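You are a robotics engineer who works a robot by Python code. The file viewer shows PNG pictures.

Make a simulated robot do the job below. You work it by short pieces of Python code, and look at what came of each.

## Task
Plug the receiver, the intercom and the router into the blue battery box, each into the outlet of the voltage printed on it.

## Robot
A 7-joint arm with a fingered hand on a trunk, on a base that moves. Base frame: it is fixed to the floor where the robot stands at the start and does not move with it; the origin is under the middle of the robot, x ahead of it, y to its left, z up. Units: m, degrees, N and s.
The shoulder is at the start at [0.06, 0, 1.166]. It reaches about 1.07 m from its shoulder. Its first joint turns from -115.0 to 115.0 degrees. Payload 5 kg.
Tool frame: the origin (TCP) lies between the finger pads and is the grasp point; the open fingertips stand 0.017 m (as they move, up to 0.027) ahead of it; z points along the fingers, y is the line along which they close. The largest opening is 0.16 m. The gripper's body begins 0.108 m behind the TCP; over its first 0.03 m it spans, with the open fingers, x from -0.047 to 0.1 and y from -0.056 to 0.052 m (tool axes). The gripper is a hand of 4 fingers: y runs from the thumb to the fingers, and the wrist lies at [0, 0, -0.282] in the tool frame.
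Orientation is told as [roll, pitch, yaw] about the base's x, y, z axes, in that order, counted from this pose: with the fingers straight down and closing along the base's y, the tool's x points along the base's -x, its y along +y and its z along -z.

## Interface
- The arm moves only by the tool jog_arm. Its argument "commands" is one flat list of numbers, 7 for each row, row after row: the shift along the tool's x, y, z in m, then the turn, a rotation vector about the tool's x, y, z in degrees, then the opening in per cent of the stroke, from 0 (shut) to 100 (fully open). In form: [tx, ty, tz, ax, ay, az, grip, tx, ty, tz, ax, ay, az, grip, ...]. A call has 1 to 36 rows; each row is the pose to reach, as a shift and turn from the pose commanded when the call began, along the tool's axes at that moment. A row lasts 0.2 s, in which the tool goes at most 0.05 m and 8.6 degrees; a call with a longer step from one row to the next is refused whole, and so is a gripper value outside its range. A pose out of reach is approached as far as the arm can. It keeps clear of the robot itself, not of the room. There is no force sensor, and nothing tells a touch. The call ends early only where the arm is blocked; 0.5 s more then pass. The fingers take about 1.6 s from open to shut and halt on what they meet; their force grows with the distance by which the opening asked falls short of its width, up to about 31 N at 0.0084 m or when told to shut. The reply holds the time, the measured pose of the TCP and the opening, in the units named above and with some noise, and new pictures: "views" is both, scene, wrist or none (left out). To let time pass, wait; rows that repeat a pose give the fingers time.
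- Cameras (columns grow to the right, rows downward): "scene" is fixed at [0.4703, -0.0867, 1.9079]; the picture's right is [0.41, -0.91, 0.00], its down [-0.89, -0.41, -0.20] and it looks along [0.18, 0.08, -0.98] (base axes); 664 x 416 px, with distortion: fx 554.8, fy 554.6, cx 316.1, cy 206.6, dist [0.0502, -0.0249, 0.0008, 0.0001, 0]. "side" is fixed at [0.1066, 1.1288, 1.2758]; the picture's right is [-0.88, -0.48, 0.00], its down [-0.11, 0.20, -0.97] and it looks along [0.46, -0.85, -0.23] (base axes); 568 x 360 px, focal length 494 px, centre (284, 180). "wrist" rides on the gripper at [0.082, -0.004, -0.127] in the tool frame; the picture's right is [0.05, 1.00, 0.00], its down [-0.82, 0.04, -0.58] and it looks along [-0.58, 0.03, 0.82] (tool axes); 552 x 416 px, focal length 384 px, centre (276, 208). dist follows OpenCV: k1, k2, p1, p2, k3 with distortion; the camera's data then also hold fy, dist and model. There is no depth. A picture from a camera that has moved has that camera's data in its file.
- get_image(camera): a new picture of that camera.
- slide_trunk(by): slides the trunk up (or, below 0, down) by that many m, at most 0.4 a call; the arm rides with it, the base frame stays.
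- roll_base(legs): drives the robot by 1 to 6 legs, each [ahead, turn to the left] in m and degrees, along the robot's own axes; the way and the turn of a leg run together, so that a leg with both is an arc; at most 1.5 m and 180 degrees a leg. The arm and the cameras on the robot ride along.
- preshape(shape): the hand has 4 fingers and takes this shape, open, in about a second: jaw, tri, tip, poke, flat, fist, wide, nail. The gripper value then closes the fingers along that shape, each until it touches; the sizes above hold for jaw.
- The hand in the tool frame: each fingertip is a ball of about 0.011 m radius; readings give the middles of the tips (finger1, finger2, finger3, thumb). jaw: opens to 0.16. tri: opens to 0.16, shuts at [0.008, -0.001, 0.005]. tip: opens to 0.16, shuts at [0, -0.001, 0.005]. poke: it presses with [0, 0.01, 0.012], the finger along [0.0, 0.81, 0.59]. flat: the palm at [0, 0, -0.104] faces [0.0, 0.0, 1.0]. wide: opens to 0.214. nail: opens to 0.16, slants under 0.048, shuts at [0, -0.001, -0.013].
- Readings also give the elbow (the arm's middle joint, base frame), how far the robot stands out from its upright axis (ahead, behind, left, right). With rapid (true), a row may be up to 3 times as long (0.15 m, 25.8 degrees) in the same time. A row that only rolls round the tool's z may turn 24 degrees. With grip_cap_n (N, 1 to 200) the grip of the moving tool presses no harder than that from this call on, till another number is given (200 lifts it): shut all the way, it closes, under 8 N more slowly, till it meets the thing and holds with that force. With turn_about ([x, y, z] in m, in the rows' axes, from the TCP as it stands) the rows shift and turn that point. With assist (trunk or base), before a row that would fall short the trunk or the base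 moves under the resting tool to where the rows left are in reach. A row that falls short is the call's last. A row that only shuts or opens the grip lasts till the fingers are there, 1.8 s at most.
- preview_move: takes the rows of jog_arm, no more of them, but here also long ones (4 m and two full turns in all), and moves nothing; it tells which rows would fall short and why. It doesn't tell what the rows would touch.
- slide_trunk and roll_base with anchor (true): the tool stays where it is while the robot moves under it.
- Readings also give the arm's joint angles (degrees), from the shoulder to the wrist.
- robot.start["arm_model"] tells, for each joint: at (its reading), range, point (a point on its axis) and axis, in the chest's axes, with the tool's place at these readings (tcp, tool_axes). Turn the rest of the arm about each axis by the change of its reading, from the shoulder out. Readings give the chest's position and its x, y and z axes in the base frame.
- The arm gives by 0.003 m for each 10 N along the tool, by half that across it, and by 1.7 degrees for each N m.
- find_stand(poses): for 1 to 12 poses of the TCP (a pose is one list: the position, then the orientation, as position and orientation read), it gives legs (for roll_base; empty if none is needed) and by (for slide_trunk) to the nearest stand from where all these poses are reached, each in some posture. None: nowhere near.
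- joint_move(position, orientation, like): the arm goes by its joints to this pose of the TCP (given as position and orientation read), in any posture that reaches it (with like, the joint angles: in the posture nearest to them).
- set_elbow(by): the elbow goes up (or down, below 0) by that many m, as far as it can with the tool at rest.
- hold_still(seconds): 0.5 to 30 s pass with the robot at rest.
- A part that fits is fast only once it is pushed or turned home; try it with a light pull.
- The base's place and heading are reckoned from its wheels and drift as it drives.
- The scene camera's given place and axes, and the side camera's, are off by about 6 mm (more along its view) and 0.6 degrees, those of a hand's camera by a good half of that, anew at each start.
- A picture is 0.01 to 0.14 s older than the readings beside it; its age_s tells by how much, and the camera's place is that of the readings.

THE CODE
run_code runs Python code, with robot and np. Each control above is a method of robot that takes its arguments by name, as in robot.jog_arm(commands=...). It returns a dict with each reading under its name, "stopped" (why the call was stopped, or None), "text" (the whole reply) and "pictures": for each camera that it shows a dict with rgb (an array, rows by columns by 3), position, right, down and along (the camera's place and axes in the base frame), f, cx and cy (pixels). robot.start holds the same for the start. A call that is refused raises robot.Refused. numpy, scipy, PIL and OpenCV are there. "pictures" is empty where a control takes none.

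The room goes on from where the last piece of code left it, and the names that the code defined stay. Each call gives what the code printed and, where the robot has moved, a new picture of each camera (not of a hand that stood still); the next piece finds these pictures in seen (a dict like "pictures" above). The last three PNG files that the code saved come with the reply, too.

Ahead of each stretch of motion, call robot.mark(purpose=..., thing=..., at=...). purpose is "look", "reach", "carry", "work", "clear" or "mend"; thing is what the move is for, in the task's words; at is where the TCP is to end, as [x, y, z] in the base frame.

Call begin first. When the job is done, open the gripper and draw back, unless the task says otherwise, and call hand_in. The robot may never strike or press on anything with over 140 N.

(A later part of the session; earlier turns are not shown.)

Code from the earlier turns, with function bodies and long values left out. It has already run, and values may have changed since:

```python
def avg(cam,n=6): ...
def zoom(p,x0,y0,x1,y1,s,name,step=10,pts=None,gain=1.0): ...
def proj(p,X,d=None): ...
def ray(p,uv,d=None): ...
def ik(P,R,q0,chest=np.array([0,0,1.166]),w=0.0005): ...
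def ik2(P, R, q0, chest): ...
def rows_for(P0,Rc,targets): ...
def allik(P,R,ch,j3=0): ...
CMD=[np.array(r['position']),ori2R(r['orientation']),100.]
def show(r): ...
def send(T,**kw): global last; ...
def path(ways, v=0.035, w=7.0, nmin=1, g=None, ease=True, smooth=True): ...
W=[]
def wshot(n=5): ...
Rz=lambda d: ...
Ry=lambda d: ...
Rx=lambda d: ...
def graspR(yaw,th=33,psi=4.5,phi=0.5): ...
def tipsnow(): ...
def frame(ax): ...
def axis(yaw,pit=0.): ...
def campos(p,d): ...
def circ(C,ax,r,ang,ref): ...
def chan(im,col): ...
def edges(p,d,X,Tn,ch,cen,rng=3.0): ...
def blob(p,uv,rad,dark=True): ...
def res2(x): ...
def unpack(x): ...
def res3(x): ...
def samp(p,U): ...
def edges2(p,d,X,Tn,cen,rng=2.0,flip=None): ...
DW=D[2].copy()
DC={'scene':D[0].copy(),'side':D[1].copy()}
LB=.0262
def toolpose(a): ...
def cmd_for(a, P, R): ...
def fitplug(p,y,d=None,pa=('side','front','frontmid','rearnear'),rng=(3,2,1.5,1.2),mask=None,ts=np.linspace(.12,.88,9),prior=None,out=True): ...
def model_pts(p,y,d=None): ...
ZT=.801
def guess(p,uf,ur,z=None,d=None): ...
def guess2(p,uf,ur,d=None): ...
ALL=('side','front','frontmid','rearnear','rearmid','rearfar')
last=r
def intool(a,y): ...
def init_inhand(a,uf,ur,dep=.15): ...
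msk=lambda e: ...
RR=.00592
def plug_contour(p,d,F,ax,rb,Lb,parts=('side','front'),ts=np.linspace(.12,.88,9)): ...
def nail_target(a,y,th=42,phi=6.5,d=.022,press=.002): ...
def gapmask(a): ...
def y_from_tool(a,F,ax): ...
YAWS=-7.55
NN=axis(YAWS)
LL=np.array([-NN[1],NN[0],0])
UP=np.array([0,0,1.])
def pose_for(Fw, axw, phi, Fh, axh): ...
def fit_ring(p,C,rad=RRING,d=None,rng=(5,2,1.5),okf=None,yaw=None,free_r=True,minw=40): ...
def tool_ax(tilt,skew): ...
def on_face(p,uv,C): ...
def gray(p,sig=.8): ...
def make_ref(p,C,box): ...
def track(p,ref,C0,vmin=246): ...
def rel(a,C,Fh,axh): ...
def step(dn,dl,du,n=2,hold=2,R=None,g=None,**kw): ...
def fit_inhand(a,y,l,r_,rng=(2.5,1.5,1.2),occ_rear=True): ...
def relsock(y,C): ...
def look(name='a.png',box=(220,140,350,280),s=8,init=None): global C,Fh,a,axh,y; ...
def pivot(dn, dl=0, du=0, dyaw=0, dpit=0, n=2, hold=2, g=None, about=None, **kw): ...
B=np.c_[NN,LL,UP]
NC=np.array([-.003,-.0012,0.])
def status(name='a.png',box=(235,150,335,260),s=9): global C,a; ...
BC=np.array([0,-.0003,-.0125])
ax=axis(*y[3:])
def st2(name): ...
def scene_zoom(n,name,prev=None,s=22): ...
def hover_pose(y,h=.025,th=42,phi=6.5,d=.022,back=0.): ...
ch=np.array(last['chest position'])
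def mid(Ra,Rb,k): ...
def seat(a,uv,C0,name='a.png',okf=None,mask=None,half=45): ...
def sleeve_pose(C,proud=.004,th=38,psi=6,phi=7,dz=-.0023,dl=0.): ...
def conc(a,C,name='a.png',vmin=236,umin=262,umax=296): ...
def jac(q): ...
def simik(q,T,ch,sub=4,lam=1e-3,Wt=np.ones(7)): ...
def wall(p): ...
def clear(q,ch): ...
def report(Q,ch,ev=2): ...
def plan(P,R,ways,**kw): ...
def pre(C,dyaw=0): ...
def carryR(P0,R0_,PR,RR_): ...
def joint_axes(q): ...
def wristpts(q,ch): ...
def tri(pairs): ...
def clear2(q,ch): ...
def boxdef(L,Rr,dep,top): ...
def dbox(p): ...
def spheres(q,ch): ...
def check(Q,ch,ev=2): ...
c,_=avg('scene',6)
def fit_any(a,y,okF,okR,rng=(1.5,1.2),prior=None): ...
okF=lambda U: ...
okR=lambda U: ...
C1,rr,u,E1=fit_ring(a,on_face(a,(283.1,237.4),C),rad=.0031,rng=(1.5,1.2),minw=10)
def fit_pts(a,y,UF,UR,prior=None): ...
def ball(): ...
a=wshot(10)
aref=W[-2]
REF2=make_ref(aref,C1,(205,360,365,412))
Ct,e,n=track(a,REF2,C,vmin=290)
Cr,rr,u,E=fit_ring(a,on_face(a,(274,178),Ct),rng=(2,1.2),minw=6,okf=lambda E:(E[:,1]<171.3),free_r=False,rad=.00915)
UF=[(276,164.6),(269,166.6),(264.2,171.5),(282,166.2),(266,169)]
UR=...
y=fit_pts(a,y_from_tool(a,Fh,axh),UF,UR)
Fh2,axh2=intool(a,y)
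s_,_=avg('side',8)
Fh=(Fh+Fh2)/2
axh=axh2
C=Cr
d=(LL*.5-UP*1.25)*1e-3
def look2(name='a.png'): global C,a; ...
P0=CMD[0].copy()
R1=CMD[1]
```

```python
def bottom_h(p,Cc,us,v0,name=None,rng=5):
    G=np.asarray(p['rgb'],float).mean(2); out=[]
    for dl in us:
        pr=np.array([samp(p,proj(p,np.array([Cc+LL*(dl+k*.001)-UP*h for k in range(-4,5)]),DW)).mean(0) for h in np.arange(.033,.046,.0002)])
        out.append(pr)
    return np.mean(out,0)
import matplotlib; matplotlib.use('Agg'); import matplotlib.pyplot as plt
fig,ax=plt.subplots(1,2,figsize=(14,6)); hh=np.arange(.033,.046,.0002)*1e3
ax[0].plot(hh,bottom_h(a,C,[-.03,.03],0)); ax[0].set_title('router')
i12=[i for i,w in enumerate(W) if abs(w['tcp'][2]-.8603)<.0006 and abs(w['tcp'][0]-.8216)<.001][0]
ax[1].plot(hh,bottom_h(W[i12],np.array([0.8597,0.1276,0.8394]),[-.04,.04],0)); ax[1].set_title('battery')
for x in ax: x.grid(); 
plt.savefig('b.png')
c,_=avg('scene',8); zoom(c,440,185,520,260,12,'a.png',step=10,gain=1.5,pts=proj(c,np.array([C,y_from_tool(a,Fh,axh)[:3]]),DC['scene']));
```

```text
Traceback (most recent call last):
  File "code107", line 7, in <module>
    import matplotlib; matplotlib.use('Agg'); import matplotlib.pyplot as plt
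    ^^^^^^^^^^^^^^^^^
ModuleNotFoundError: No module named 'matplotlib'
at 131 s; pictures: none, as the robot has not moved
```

```python
hh=np.arange(.033,.046,.0002)*1e3
i12=[i for i,w in enumerate(W) if abs(w['tcp'][2]-.8603)<.0006 and abs(w['tcp'][0]-.8216)<.001][0]
p1=bottom_h(a,C,[-.03,.03],0); p2=bottom_h(W[i12],np.array([0.8597,0.1276,0.8394]),[-.04,.04],0); p3=bottom_h(aref,C1,[-.02,.025],0)
for h,x1,x2,x3 in list(zip(hh,p1,p2,p3))[10:55:2]: print(round(h,1),x1.round(0),x2.round(0),x3.round(0))
c,_=avg('scene',8); zoom(c,440,185,520,260,12,'a.png',step=10,gain=1.5,pts=proj(c,np.array([C,y_from_tool(a,Fh,axh)[:3]]),DC['scene']))
s_,_=avg('side',8); zoom(s_,285,180,325,215,24,'b.png',step=5,gain=1.7,pts=proj(s_,np.array([C,y_from_tool(a,Fh,axh)[:3]]),DC['side']));
```

```text
35.0 [94. 89. 84.] [33. 46. 81.] [53. 42. 32.]
35.4 [93. 88. 83.] [32. 45. 79.] [54. 42. 31.]
35.8 [92. 87. 82.] [32. 44. 76.] [59. 46. 34.]
36.2 [88. 83. 79.] [31. 42. 73.] [62. 48. 36.]
36.6 [78. 74. 70.] [28. 38. 66.] [53. 41. 30.]
37.0 [68. 63. 59.] [26. 34. 59.] [40. 28. 19.]
37.4 [62. 57. 53.] [25. 31. 51.] [32. 22. 13.]
37.8 [56. 49. 44.] [25. 26. 40.] [37. 26. 18.]
38.2 [51. 41. 33.] [34. 28. 33.] [54. 41. 31.]
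38.6 [54. 41. 31.] [59. 45. 40.] [65. 49. 37.]
39.0 [55. 41. 29.] [76. 56. 43.] [67. 50. 36.]
39.4 [56. 40. 28.] [78. 55. 37.] [68. 49. 35.]
39.8 [56. 41. 28.] [84. 59. 38.] [67. 49. 34.]
40.2 [56. 40. 27.] [90. 63. 40.] [67. 48. 33.]
40.6 [58. 42. 29.] [92. 64. 40.] [67. 48. 33.]
41.0 [61. 45. 31.] [98. 69. 43.] [69. 50. 34.]
41.4 [64. 46. 32.] [104.  73.  46.] [72. 52. 36.]
41.8 [65. 47. 33.] [107.  75.  47.] [74. 54. 38.]
42.2 [66. 48. 33.] [111.  78.  49.] [75. 55. 39.]
42.6 [67. 49. 34.] [113.  79.  50.] [76. 55. 39.]
43.0 [69. 50. 35.] [114.  80.  50.] [75. 55. 39.]
43.4 [70. 51. 36.] [114.  80.  50.] [76. 56. 39.]
43.8 [72. 52. 37.] [116.  82.  52.] [77. 56. 40.]
at 131 s; pictures: a.png, b.png
```

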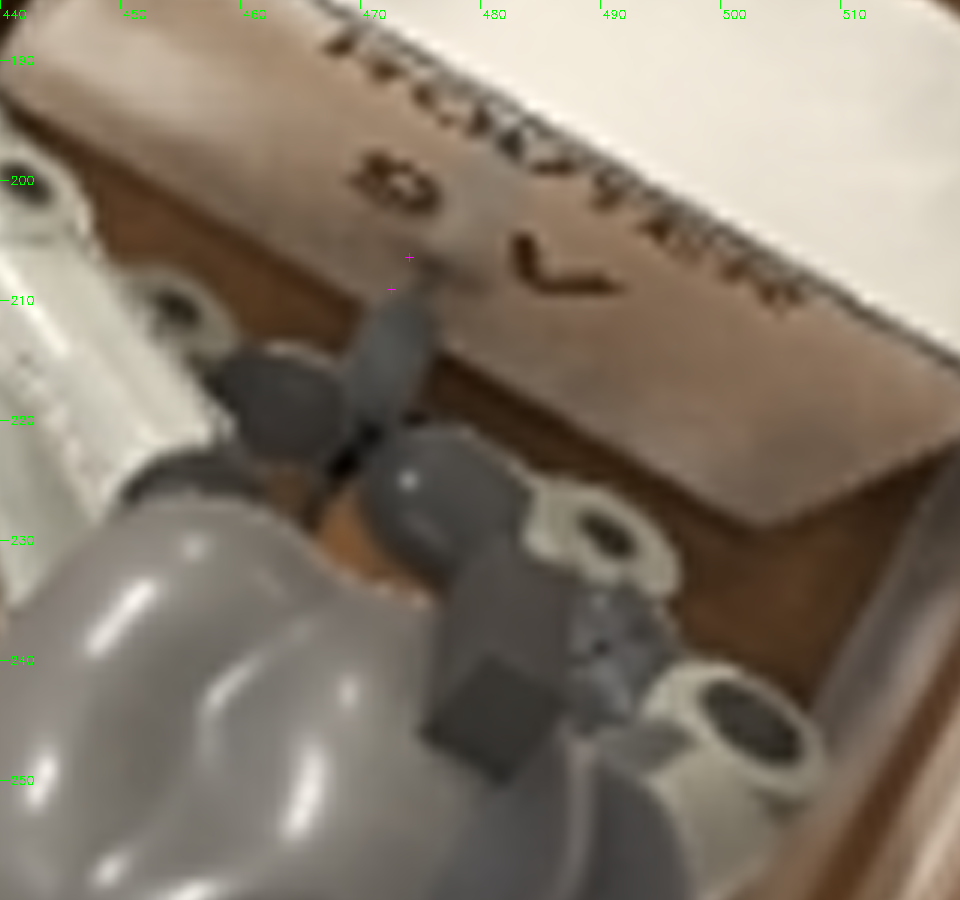

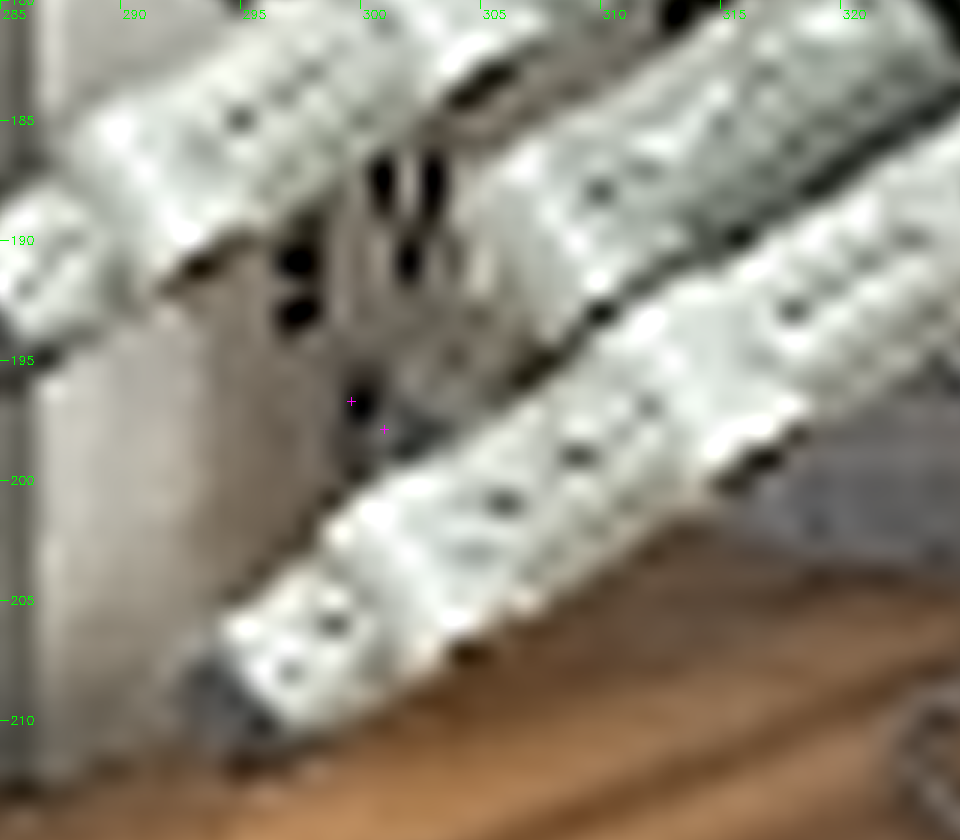

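```python
cam=campos(a,DW); yp=y_from_tool(a,Fh,axh); bl=yp[:3]+axis(*yp[3:])*.0067
Ctrue=C+(C-cam)/((C-cam)@NN)*.0025; blt=bl-(bl-cam)/((bl-cam)@NN)*.0015
d=(Ctrue+NN*.0008-blt)@B*1e3; print(d)
# rescale the references to the corrected depth
cam0=campos(aref,DW); C1b=C1+(C1-cam0)/((C1-cam0)@NN)*.0025; REF2=make_ref(aref,C1b,(205,360,365,412)); REF=make_ref(aref,C1b,(232,256,346,312))
Pa,Ra=toolpose(a); Fh=Fh+Ra.T@(blt-bl); C=Ctrue
P0=CMD[0].copy(); R1=CMD[1]
send([(P0+(NN*n_+LL*d[1]+UP*u_)*1e-3,R1,0) for n_,u_ in((-.5,d[2]*.6),(-.3,d[2]+.5),(d[0]*.6,d[2]+.2),(d[0],d[2]),(d[0],d[2]),(d[0],d[2]))])
look2()
```

```text
[3.6685 0.9428 4.7224]
t 131.8 pos [0.7788, -0.2685, 0.8514] ori [6.8, -46.0, -9.1] w 0.0023 stopped None
 tips [[0.03, 0.109, -0.004], [0.0002, 0.0117, -0.0108], [-0.0299, 0.1093, -0.0029], [0.0002, -0.0157, -0.0141]]
 q [1.1, 62.6, -36.9, 92.8, -44.9, -50.4, -7.8] elbow [0.4194, -0.0307, 1.3161] chest [-0.0001, 0.0001, 1.1657]
track [ 0.8082 -0.2743  0.84  ] 16.0 7676
front [-6.7 -0.2  2.3] pin ball [-0.58 -0.18  0.06] yaw,pitch [  0.  -20.1] finger3 [-16. 109.  44.]
nails [-25.6  -0.1  13.1] lag [ 1.1  1.3 -1.3]
at 132 s; pictures: scene, wrist, side, a.png
```

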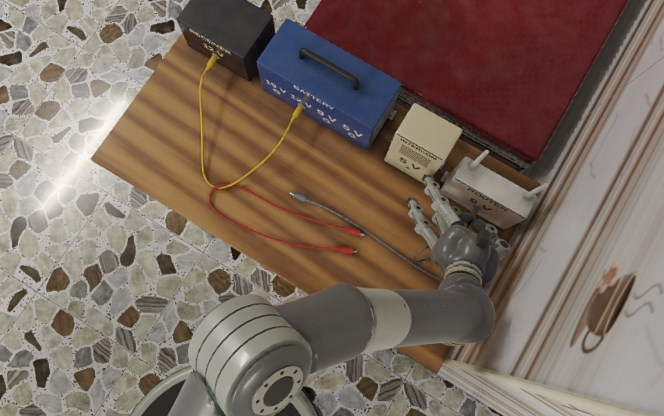

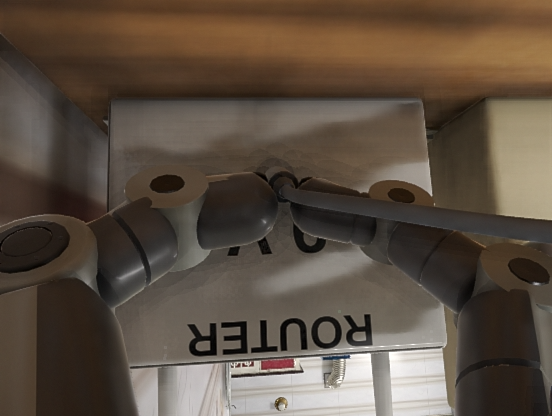

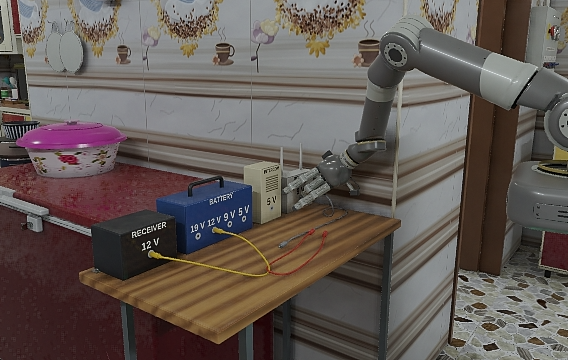

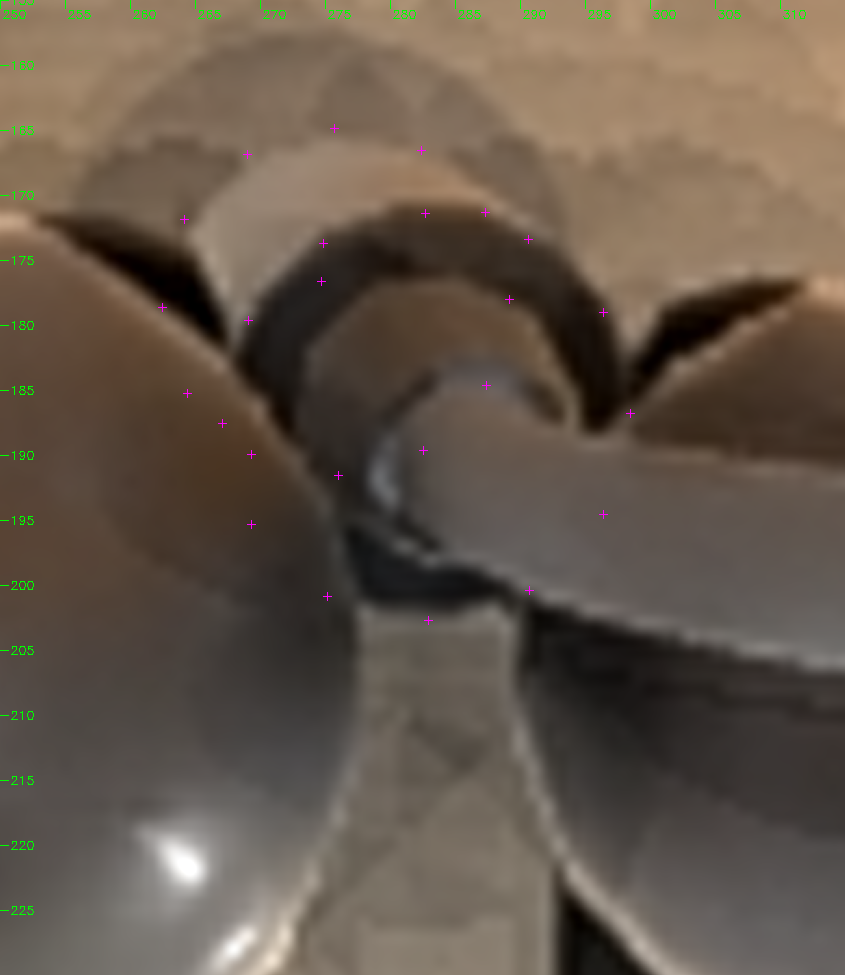

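```python
P0=CMD[0].copy(); R1=CMD[1]
send([(P0+(NN*n_+UP*u_)*1e-3,R1,0) for n_,u_ in((0,-1.2),(-.2,-3.2),(-.3,-5.2),(-.3,-5.2),(-.3,-5.2))])
look2()
```

```text
t 133.3 pos [0.7805, -0.2688, 0.8457] ori [6.9, -46.1, -9.2] w 0.0033 stopped None
 tips [[0.0305, 0.1068, -0.0009], [0.0002, 0.0117, -0.0108], [-0.0298, 0.1047, -0.0014], [0.0002, -0.0157, -0.0141]]
 q [1.3, 63.2, -36.6, 92.5, -44.3, -50.4, -8.2] elbow [0.4198, -0.031, 1.3116] chest [-0.0, 0.0001, 1.1657]
track [ 0.8078 -0.2745  0.8409] 15.3 7623
front [-5.8  0.3 -2.9] pin ball [ 0.26  0.34 -5.13] yaw,pitch [ -0.  -20.1] finger3 [-13. 105.  37.]
nails [-24.8   0.4   7.9] lag [ 0.3  1.  -2.2]
at 133 s; pictures: scene, wrist, side, a.png
```

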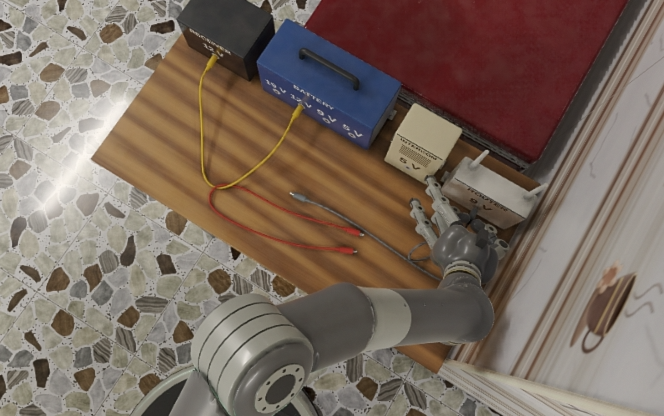

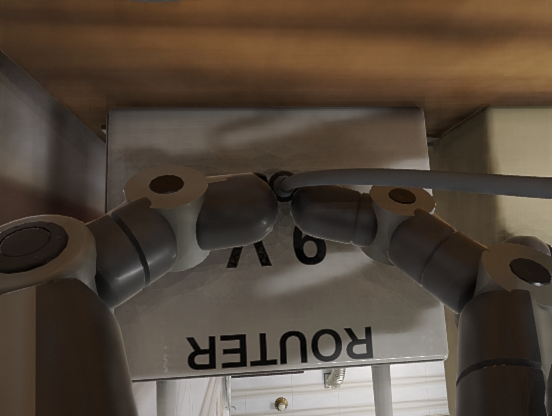

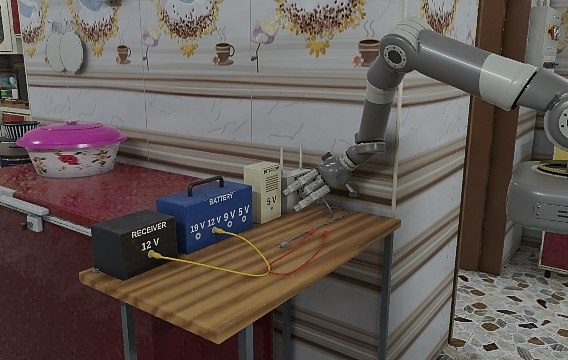

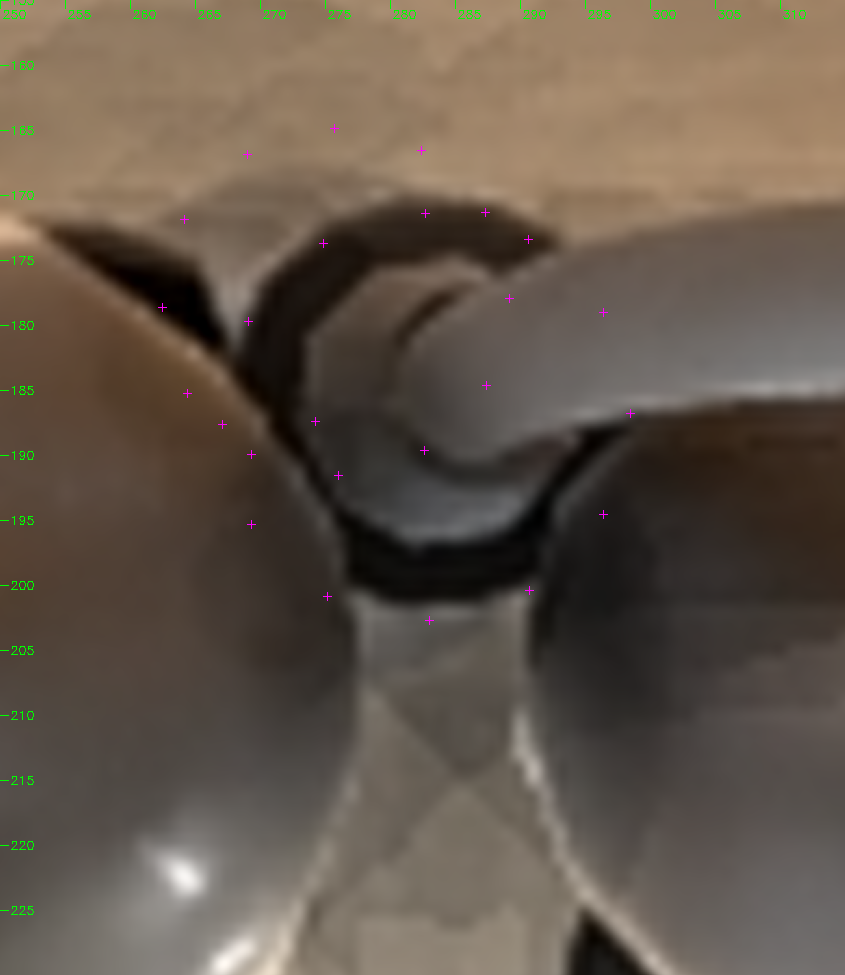

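```python
def rear_from_px(a,uv,dep=.1465):
    c0,v=ray(a,uv,DW); return c0+v*dep
rr_=(rear_from_px(a,(283.4,185.6))-C)@B*1e3; print('rear rel socket',rr_.round(1))
P0=CMD[0].copy(); R1=CMD[1]; du=-rr_[2]+.2; dl=-rr_[1]*.8
send([(P0+(NN*n_+LL*dl*k+UP*du*k)*1e-3,R1,0) for n_,k in((0.2,.35),(.6,.7),(1.3,1),(2,1),(2,1),(2,1))])
look2()
```

```text
rear rel socket [-28.4   0.8   5.1]
t 135.0 pos [0.7828, -0.269, 0.8405] ori [6.9, -46.1, -9.2] w 0.0035 stopped None
 tips [[0.0301, 0.1044, -0.0023], [0.0002, 0.0117, -0.0108], [-0.0302, 0.1047, 0.0004], [0.0002, -0.0157, -0.0141]]
 q [1.5, 63.8, -36.4, 92.0, -43.9, -50.3, -8.5] elbow [0.4236, -0.0342, 1.3068] chest [-0.0002, 0.0001, 1.1657]
track [ 0.8076 -0.2743  0.8407] 12.8 7672
front [-4.9 -0.2 -7.9] pin ball [  1.17  -0.19 -10.13] yaw,pitch [ -0.1 -20.1] finger3 [-11. 105.  31.]
nails [-23.9  -0.1   2.9] lag [ 1.6  0.7 -1.9]
at 135 s; pictures: scene, wrist, side, a.png
```

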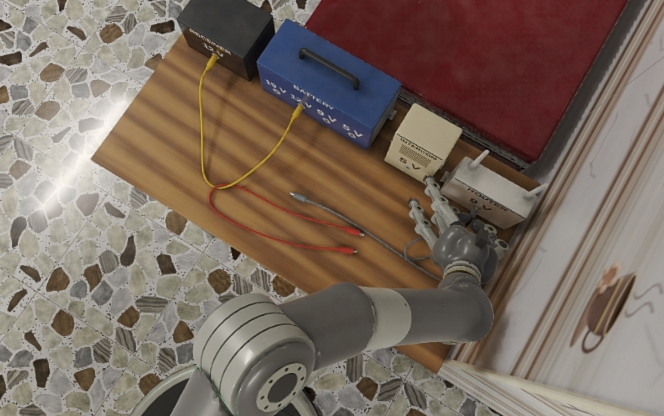

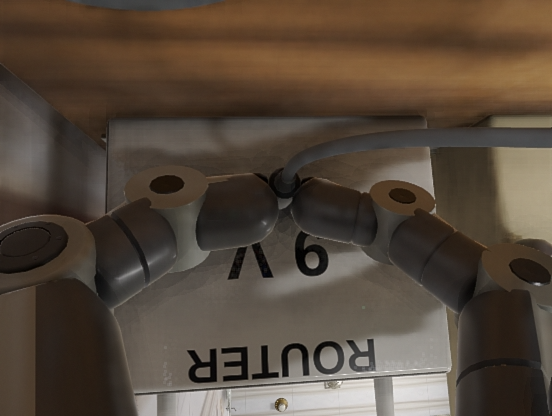

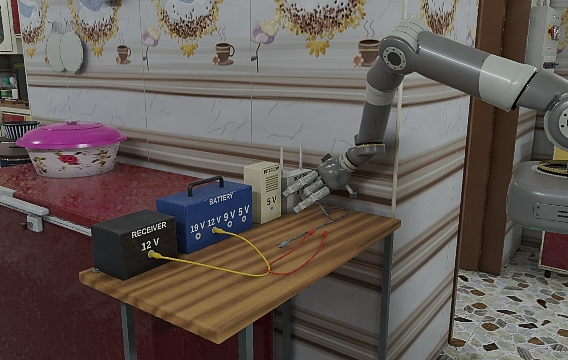

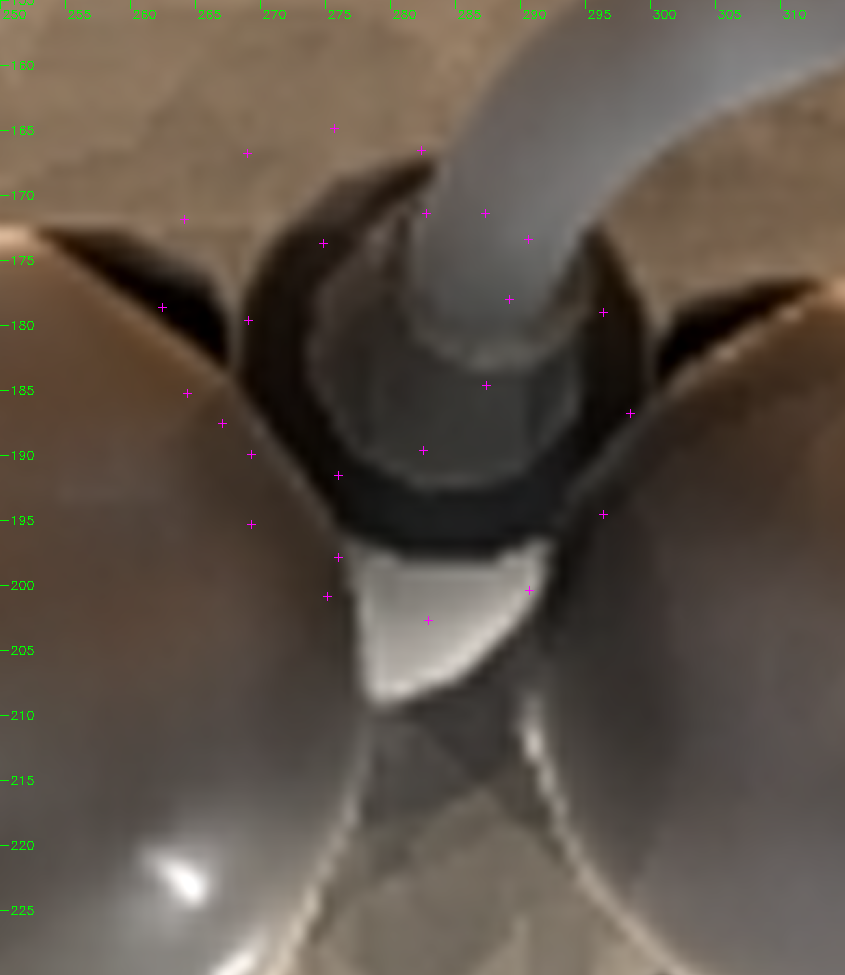

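```python
UF=[(279.5,209.1),(282.5,208.4),(285.5,206.8),(288,204.4),(290.5,201.3)]
UR=[(268.6,182),(269.6,177),(272.5,172),(277,168.4),(282,166.8),(296.5,173.5),(299,178.5),(299.7,183),(284,198.2),(279,197.4),(289,197.5)]
y=fit_pts(a,np.r_[C-NN*.004,YAWS,0],UF,UR); Fh,axh=intool(a,y); relsock(y,C)
c,_=avg('scene',8); zoom(c,405,160,505,250,10,'a.png',step=10,gain=1.3);
```

```text
[ 0.4  0.2 -0.2 -0.8  0.8 -0.9 -1.  -0.3  0.8  1.5 -0.3 -0.6 -0.6  0.3  0.7  0.1]
front in tool [-0.0144 -0.002   0.0163] tilt 45.4 skew 2.9
plug front [-4.2  0.5 -0.2] pin ball [ 2.3  0.5 -0.1] rear [-30.4   0.3  -0.5] yaw,pitch 0.4 0.7
at 135 s; pictures: a.png
```

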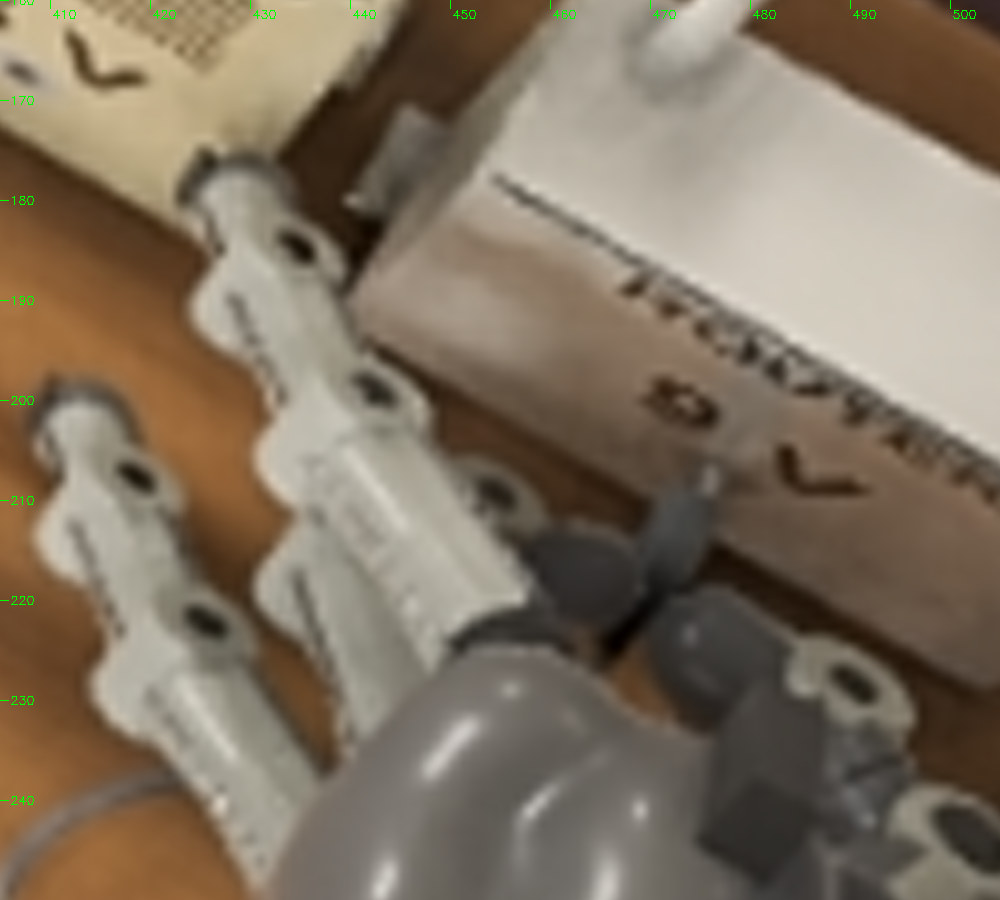

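```python
P0=CMD[0].copy(); R1=CMD[1].copy(); Fn=P0+R1@np.array([0,-.001,0])
R2=Rz(1.5)@R1; Pn=Fn-R2@np.array([0,-.001,0])+(-LL*.3+UP*.2)*1e-3
send([(Pn+NN*k*1e-3,R2,0) for k in(0,0.01,1.2,2.4,3.5,3.5,3.5)],grip_cap_n=20)
look2()
c,_=avg('scene',8); zoom(c,405,160,505,250,10,'b.png',step=10,gain=1.3);
```

```text
t 136.5 pos [0.7834, -0.2714, 0.8409] ori [6.8, -45.9, -7.4] w 0.0023 stopped None
 tips [[0.03, 0.095, 0.0038], [0.0002, 0.0117, -0.0108], [-0.0293, 0.0962, 0.0038], [0.0002, -0.0157, -0.0141]]
 q [1.7, 64.7, -37.4, 90.7, -45.0, -52.3, -7.0] elbow [0.4219, -0.0354, 1.3036] chest [-0.0003, -0.0003, 1.1668]
track [ 0.8084 -0.2753  0.8402] 12.6 7770
front [-2.7 -0.7  0.1] pin ball [ 3.77 -0.48  0.17] yaw,pitch [2.1 0.5] finger3 [-10.  95.  27.]
nails [-22.3  -1.9   3.3] lag [ 2.6  3.2 -1.5]
at 137 s; pictures: scene, wrist, side, a.png, b.png
```

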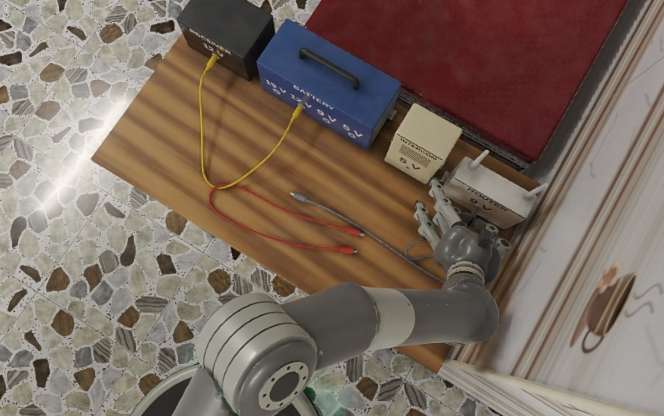

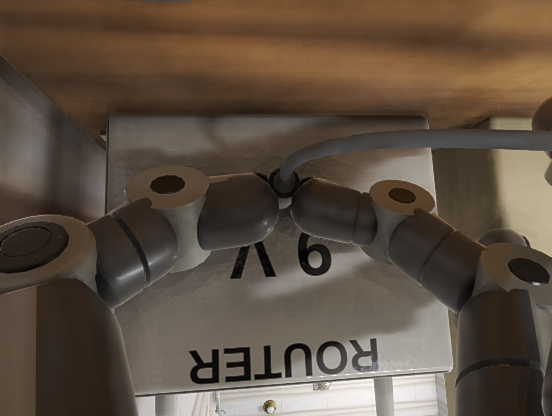

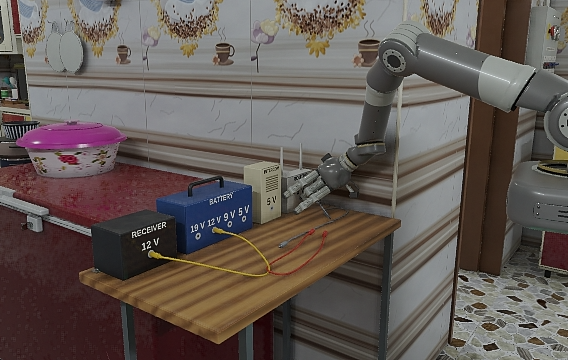

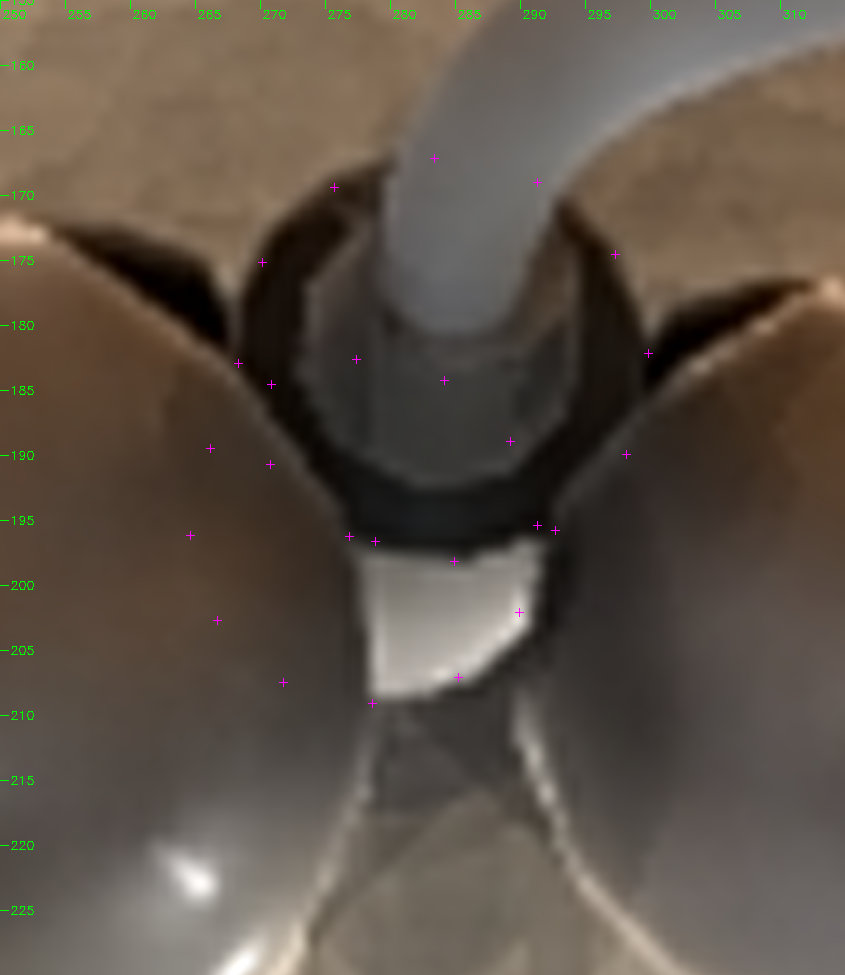

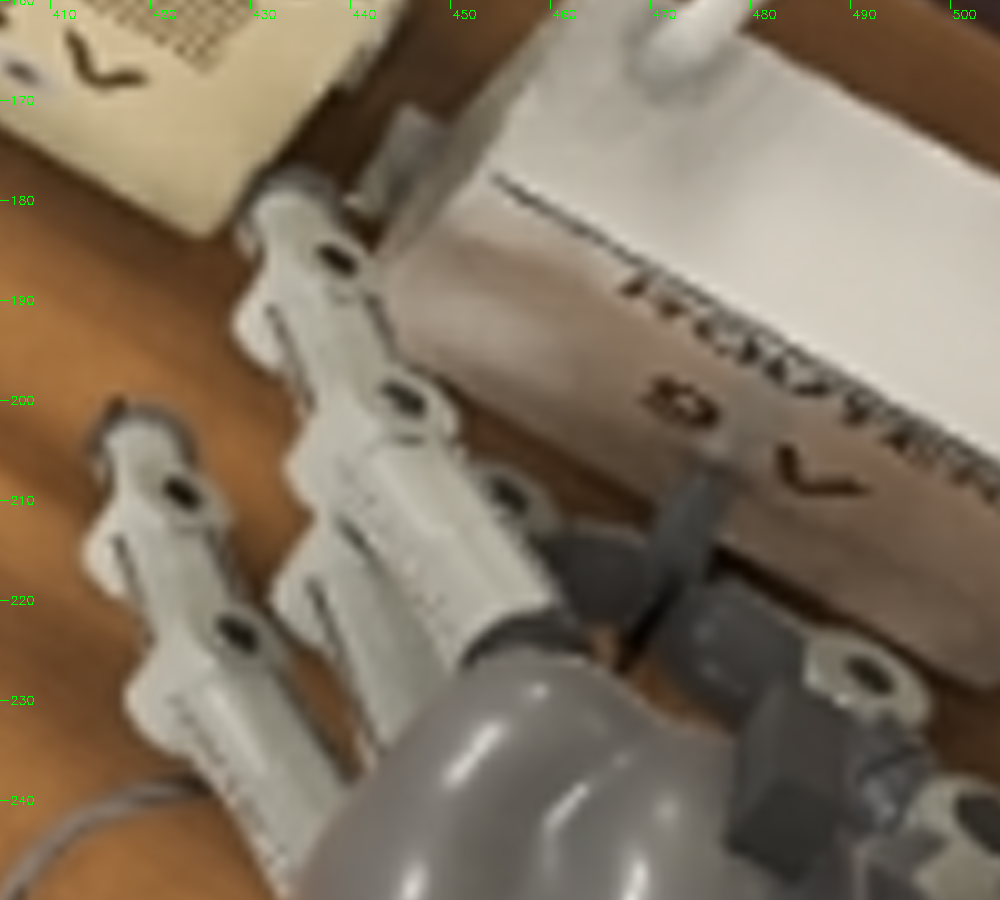

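```python
Pa,Ra=toolpose(a)
X=np.array([C+LL*l_+UP*u_ for l_ in(.074,.1,.106) for u_ in(-.038,0,.03)]+[Pa+Ra@a['tips'][2],Pa+Ra@a['tips'][0]])
zoom(a,410,90,552,300,5,'a.png',gain=2.2,step=10,pts=proj(a,X,DW))
a3=W[-4]; zoom(a3,410,90,552,300,5,'b.png',gain=2.2,step=10)
print(((on_face(a,(490,116),C)-C)@B*1e3).round(1),((on_face(a,(431,116),C)-C)@B*1e3).round(1))
```

```text
[  0.  107.6 -38.4] [  0.   76.5 -38.2]
at 137 s; pictures: a.png, b.png
```

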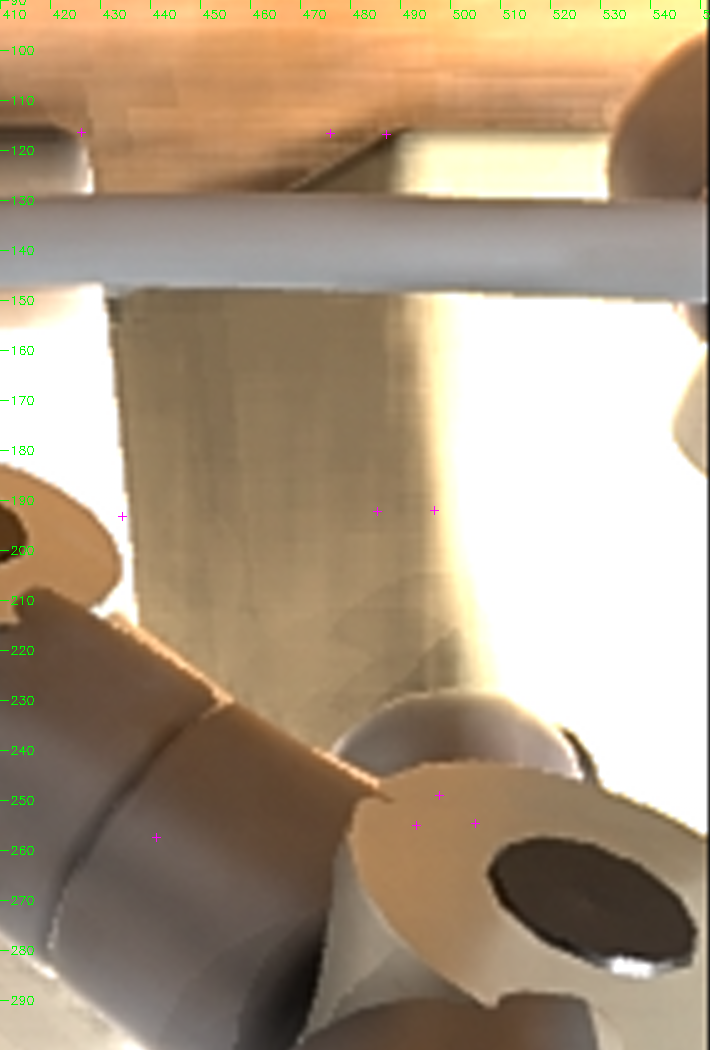

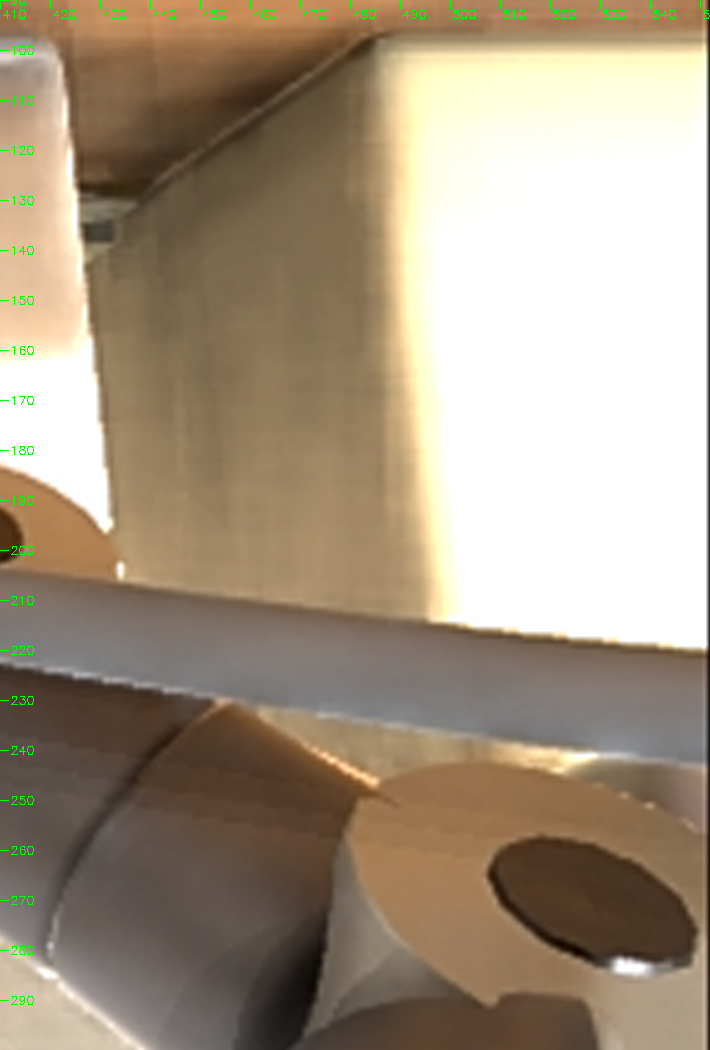

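```python
P1=CMD[0]-NN*.0018; R1=CMD[1].copy()
Pg,Rg=sleeve_pose(C,proud=.0045,th=37,psi=7,phi=5.6,dz=-.0018); Rg=Rg@Ra.T@CMD[1]; Pg=Pg+LL*.0008-UP*.0012
T=[(P1,R1,0),(P1,R1,11)]+[(P1+(Pg-P1)*k,mid(R1,Rg,k),11) for k in(.2,.5,.8,1,1,1)]
check(simik(last['joint angles'],T,ch,sub=2),ch,3)
send(T)
a=wshot(10); C,e,n=track(a,REF2,C,vmin=300); print('track',C,e,n); Pa,Ra=toolpose(a); print('pads rel socket',((Pa+Ra@BC-C)@B*1e3).round(1),'lag',((CMD[0]-Pa)@B*1e3).round(1))
zoom(a,235,170,335,280,9,'a.png',gain=2,step=5,pts=proj(a,np.array([C,C-NN*(LB+.004)]),DW));
```

```text
0 [  1.  65. -37.  91. -45. -52.  -7.] box 0.001 f3c itc wall 0.016 wr2 table 0.017 f1c
3 [  2.  65. -38.  88. -53. -51.  -0.] box 0.005 f3c itc wall 0.016 thumb table 0.014 f1c
6 [  2.  66. -39.  86. -61. -52.   7.] box 0.010 f3c itc wall 0.014 wr table 0.010 f1c
7 [  2.  66. -39.  86. -61. -52.   7.] box 0.010 f3c itc wall 0.014 wr table 0.010 f1c
t 139.4 pos [0.7753, -0.269, 0.8285] ori [6.8, -37.7, -4.8] w 0.0181 stopped None
 tips [[0.0302, 0.124, -0.0135], [0.0001, 0.0194, -0.0124], [-0.0304, 0.1178, -0.0088], [0.0, -0.0219, -0.0146]]
 q [1.9, 65.5, -38.8, 86.1, -61.0, -51.6, 6.4] elbow [0.4251, -0.0381, 1.2997] chest [0.0002, -0.0004, 1.1668]
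track [ 0.8085 -0.2744  0.8397] 9.90221139681494 5077
pads rel socket [-40.5  -1.4  -2. ] lag [ 0.6  1.4 -0.6]
at 139 s; pictures: scene, wrist, side, a.png
```

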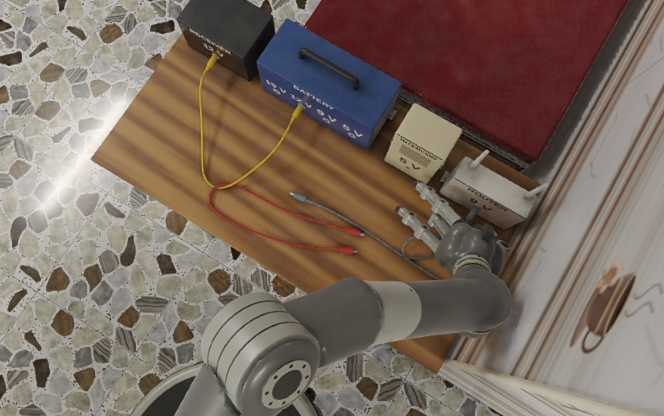

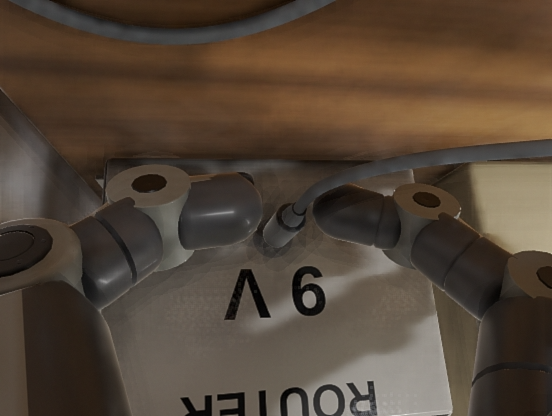

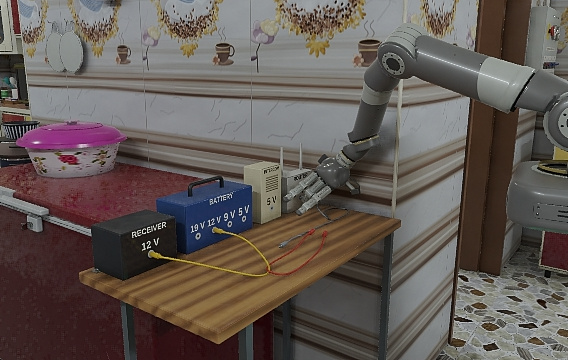

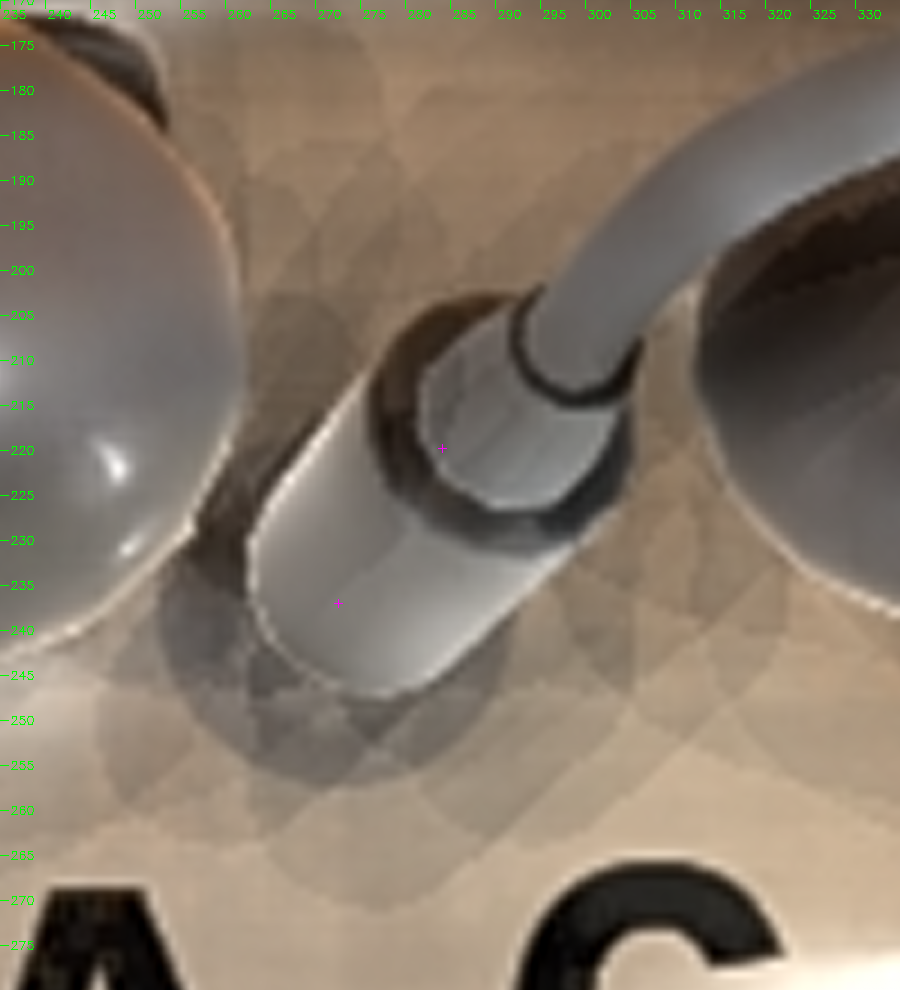

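```python
y=init_inhand(a,(275.6,234.3),(290.7,217),dep=.154); y,E=fitplug(a,y,pa=ALL,rng=(1.5,1.2),mask=lambda e:not(e[0]>292 and e[1]<216)); relsock(y,C)
P1=CMD[0]+LL*.0009-UP*.0004; R1=CMD[1]
T=[(P1,R1,11),(P1,R1,0),(P1+NN*.0015+UP*.0004,R1,0),(P1+NN*.003+UP*.0006,R1,0),(P1+NN*.003+UP*.0006,R1,0),(P1+NN*.003+UP*.0006,R1,0)]
send(T,grip_cap_n=18)
def st3(name='a.png'):
    global a,C
    a=wshot(8); C,e,n=track(a,REF,C); Pa,Ra=toolpose(a)
    print('track',round(e,1),'pads rel socket',((Pa+Ra@BC-C)@B*1e3).round(1),'finger3',((Pa+Ra@a['tips'][2]-C)@B*1e3).round(0),'finger1 z',round((Pa+Ra@a['tips'][0])[2]-ZT,4),'lag',((CMD[0]-Pa)@B*1e3).round(1))
    zoom(a,245,190,315,270,13,name,gain=2,step=5,pts=proj(a,np.array([C,C-NN*LB]),DW))
st3()
```

```text
plug [  0.8052  -0.2732   0.8393 -12.0158   2.0242] rms px 0.41 sd [0.0007 0.0001 0.0001 0.1904 0.1974]
plug front [-3.4  0.7 -0.4] pin ball [ 3.   0.2 -0.1] rear [-29.5   2.8  -1.3] yaw,pitch -4.5 2.0
t 141.9 pos [0.7762, -0.2695, 0.8284] ori [6.7, -37.6, -5.1] w 0.0019 stopped None
 tips [[0.0295, 0.0977, 0.004], [0.0, 0.0088, -0.0132], [-0.0298, 0.1057, -0.0015], [0.0001, -0.0153, -0.0143]]
 q [1.9, 65.7, -38.8, 85.7, -61.2, -51.4, 6.7] elbow [0.4242, -0.0398, 1.2988] chest [-0.0001, -0.0005, 1.1668]
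track 10.6 pads rel socket [-39.5  -1.4  -2.6] finger3 [-21. 106.  17.] finger1 z 0.0148 lag [ 3.6  1.7 -0.4]
at 142 s; pictures: scene, wrist, side, a.png
```

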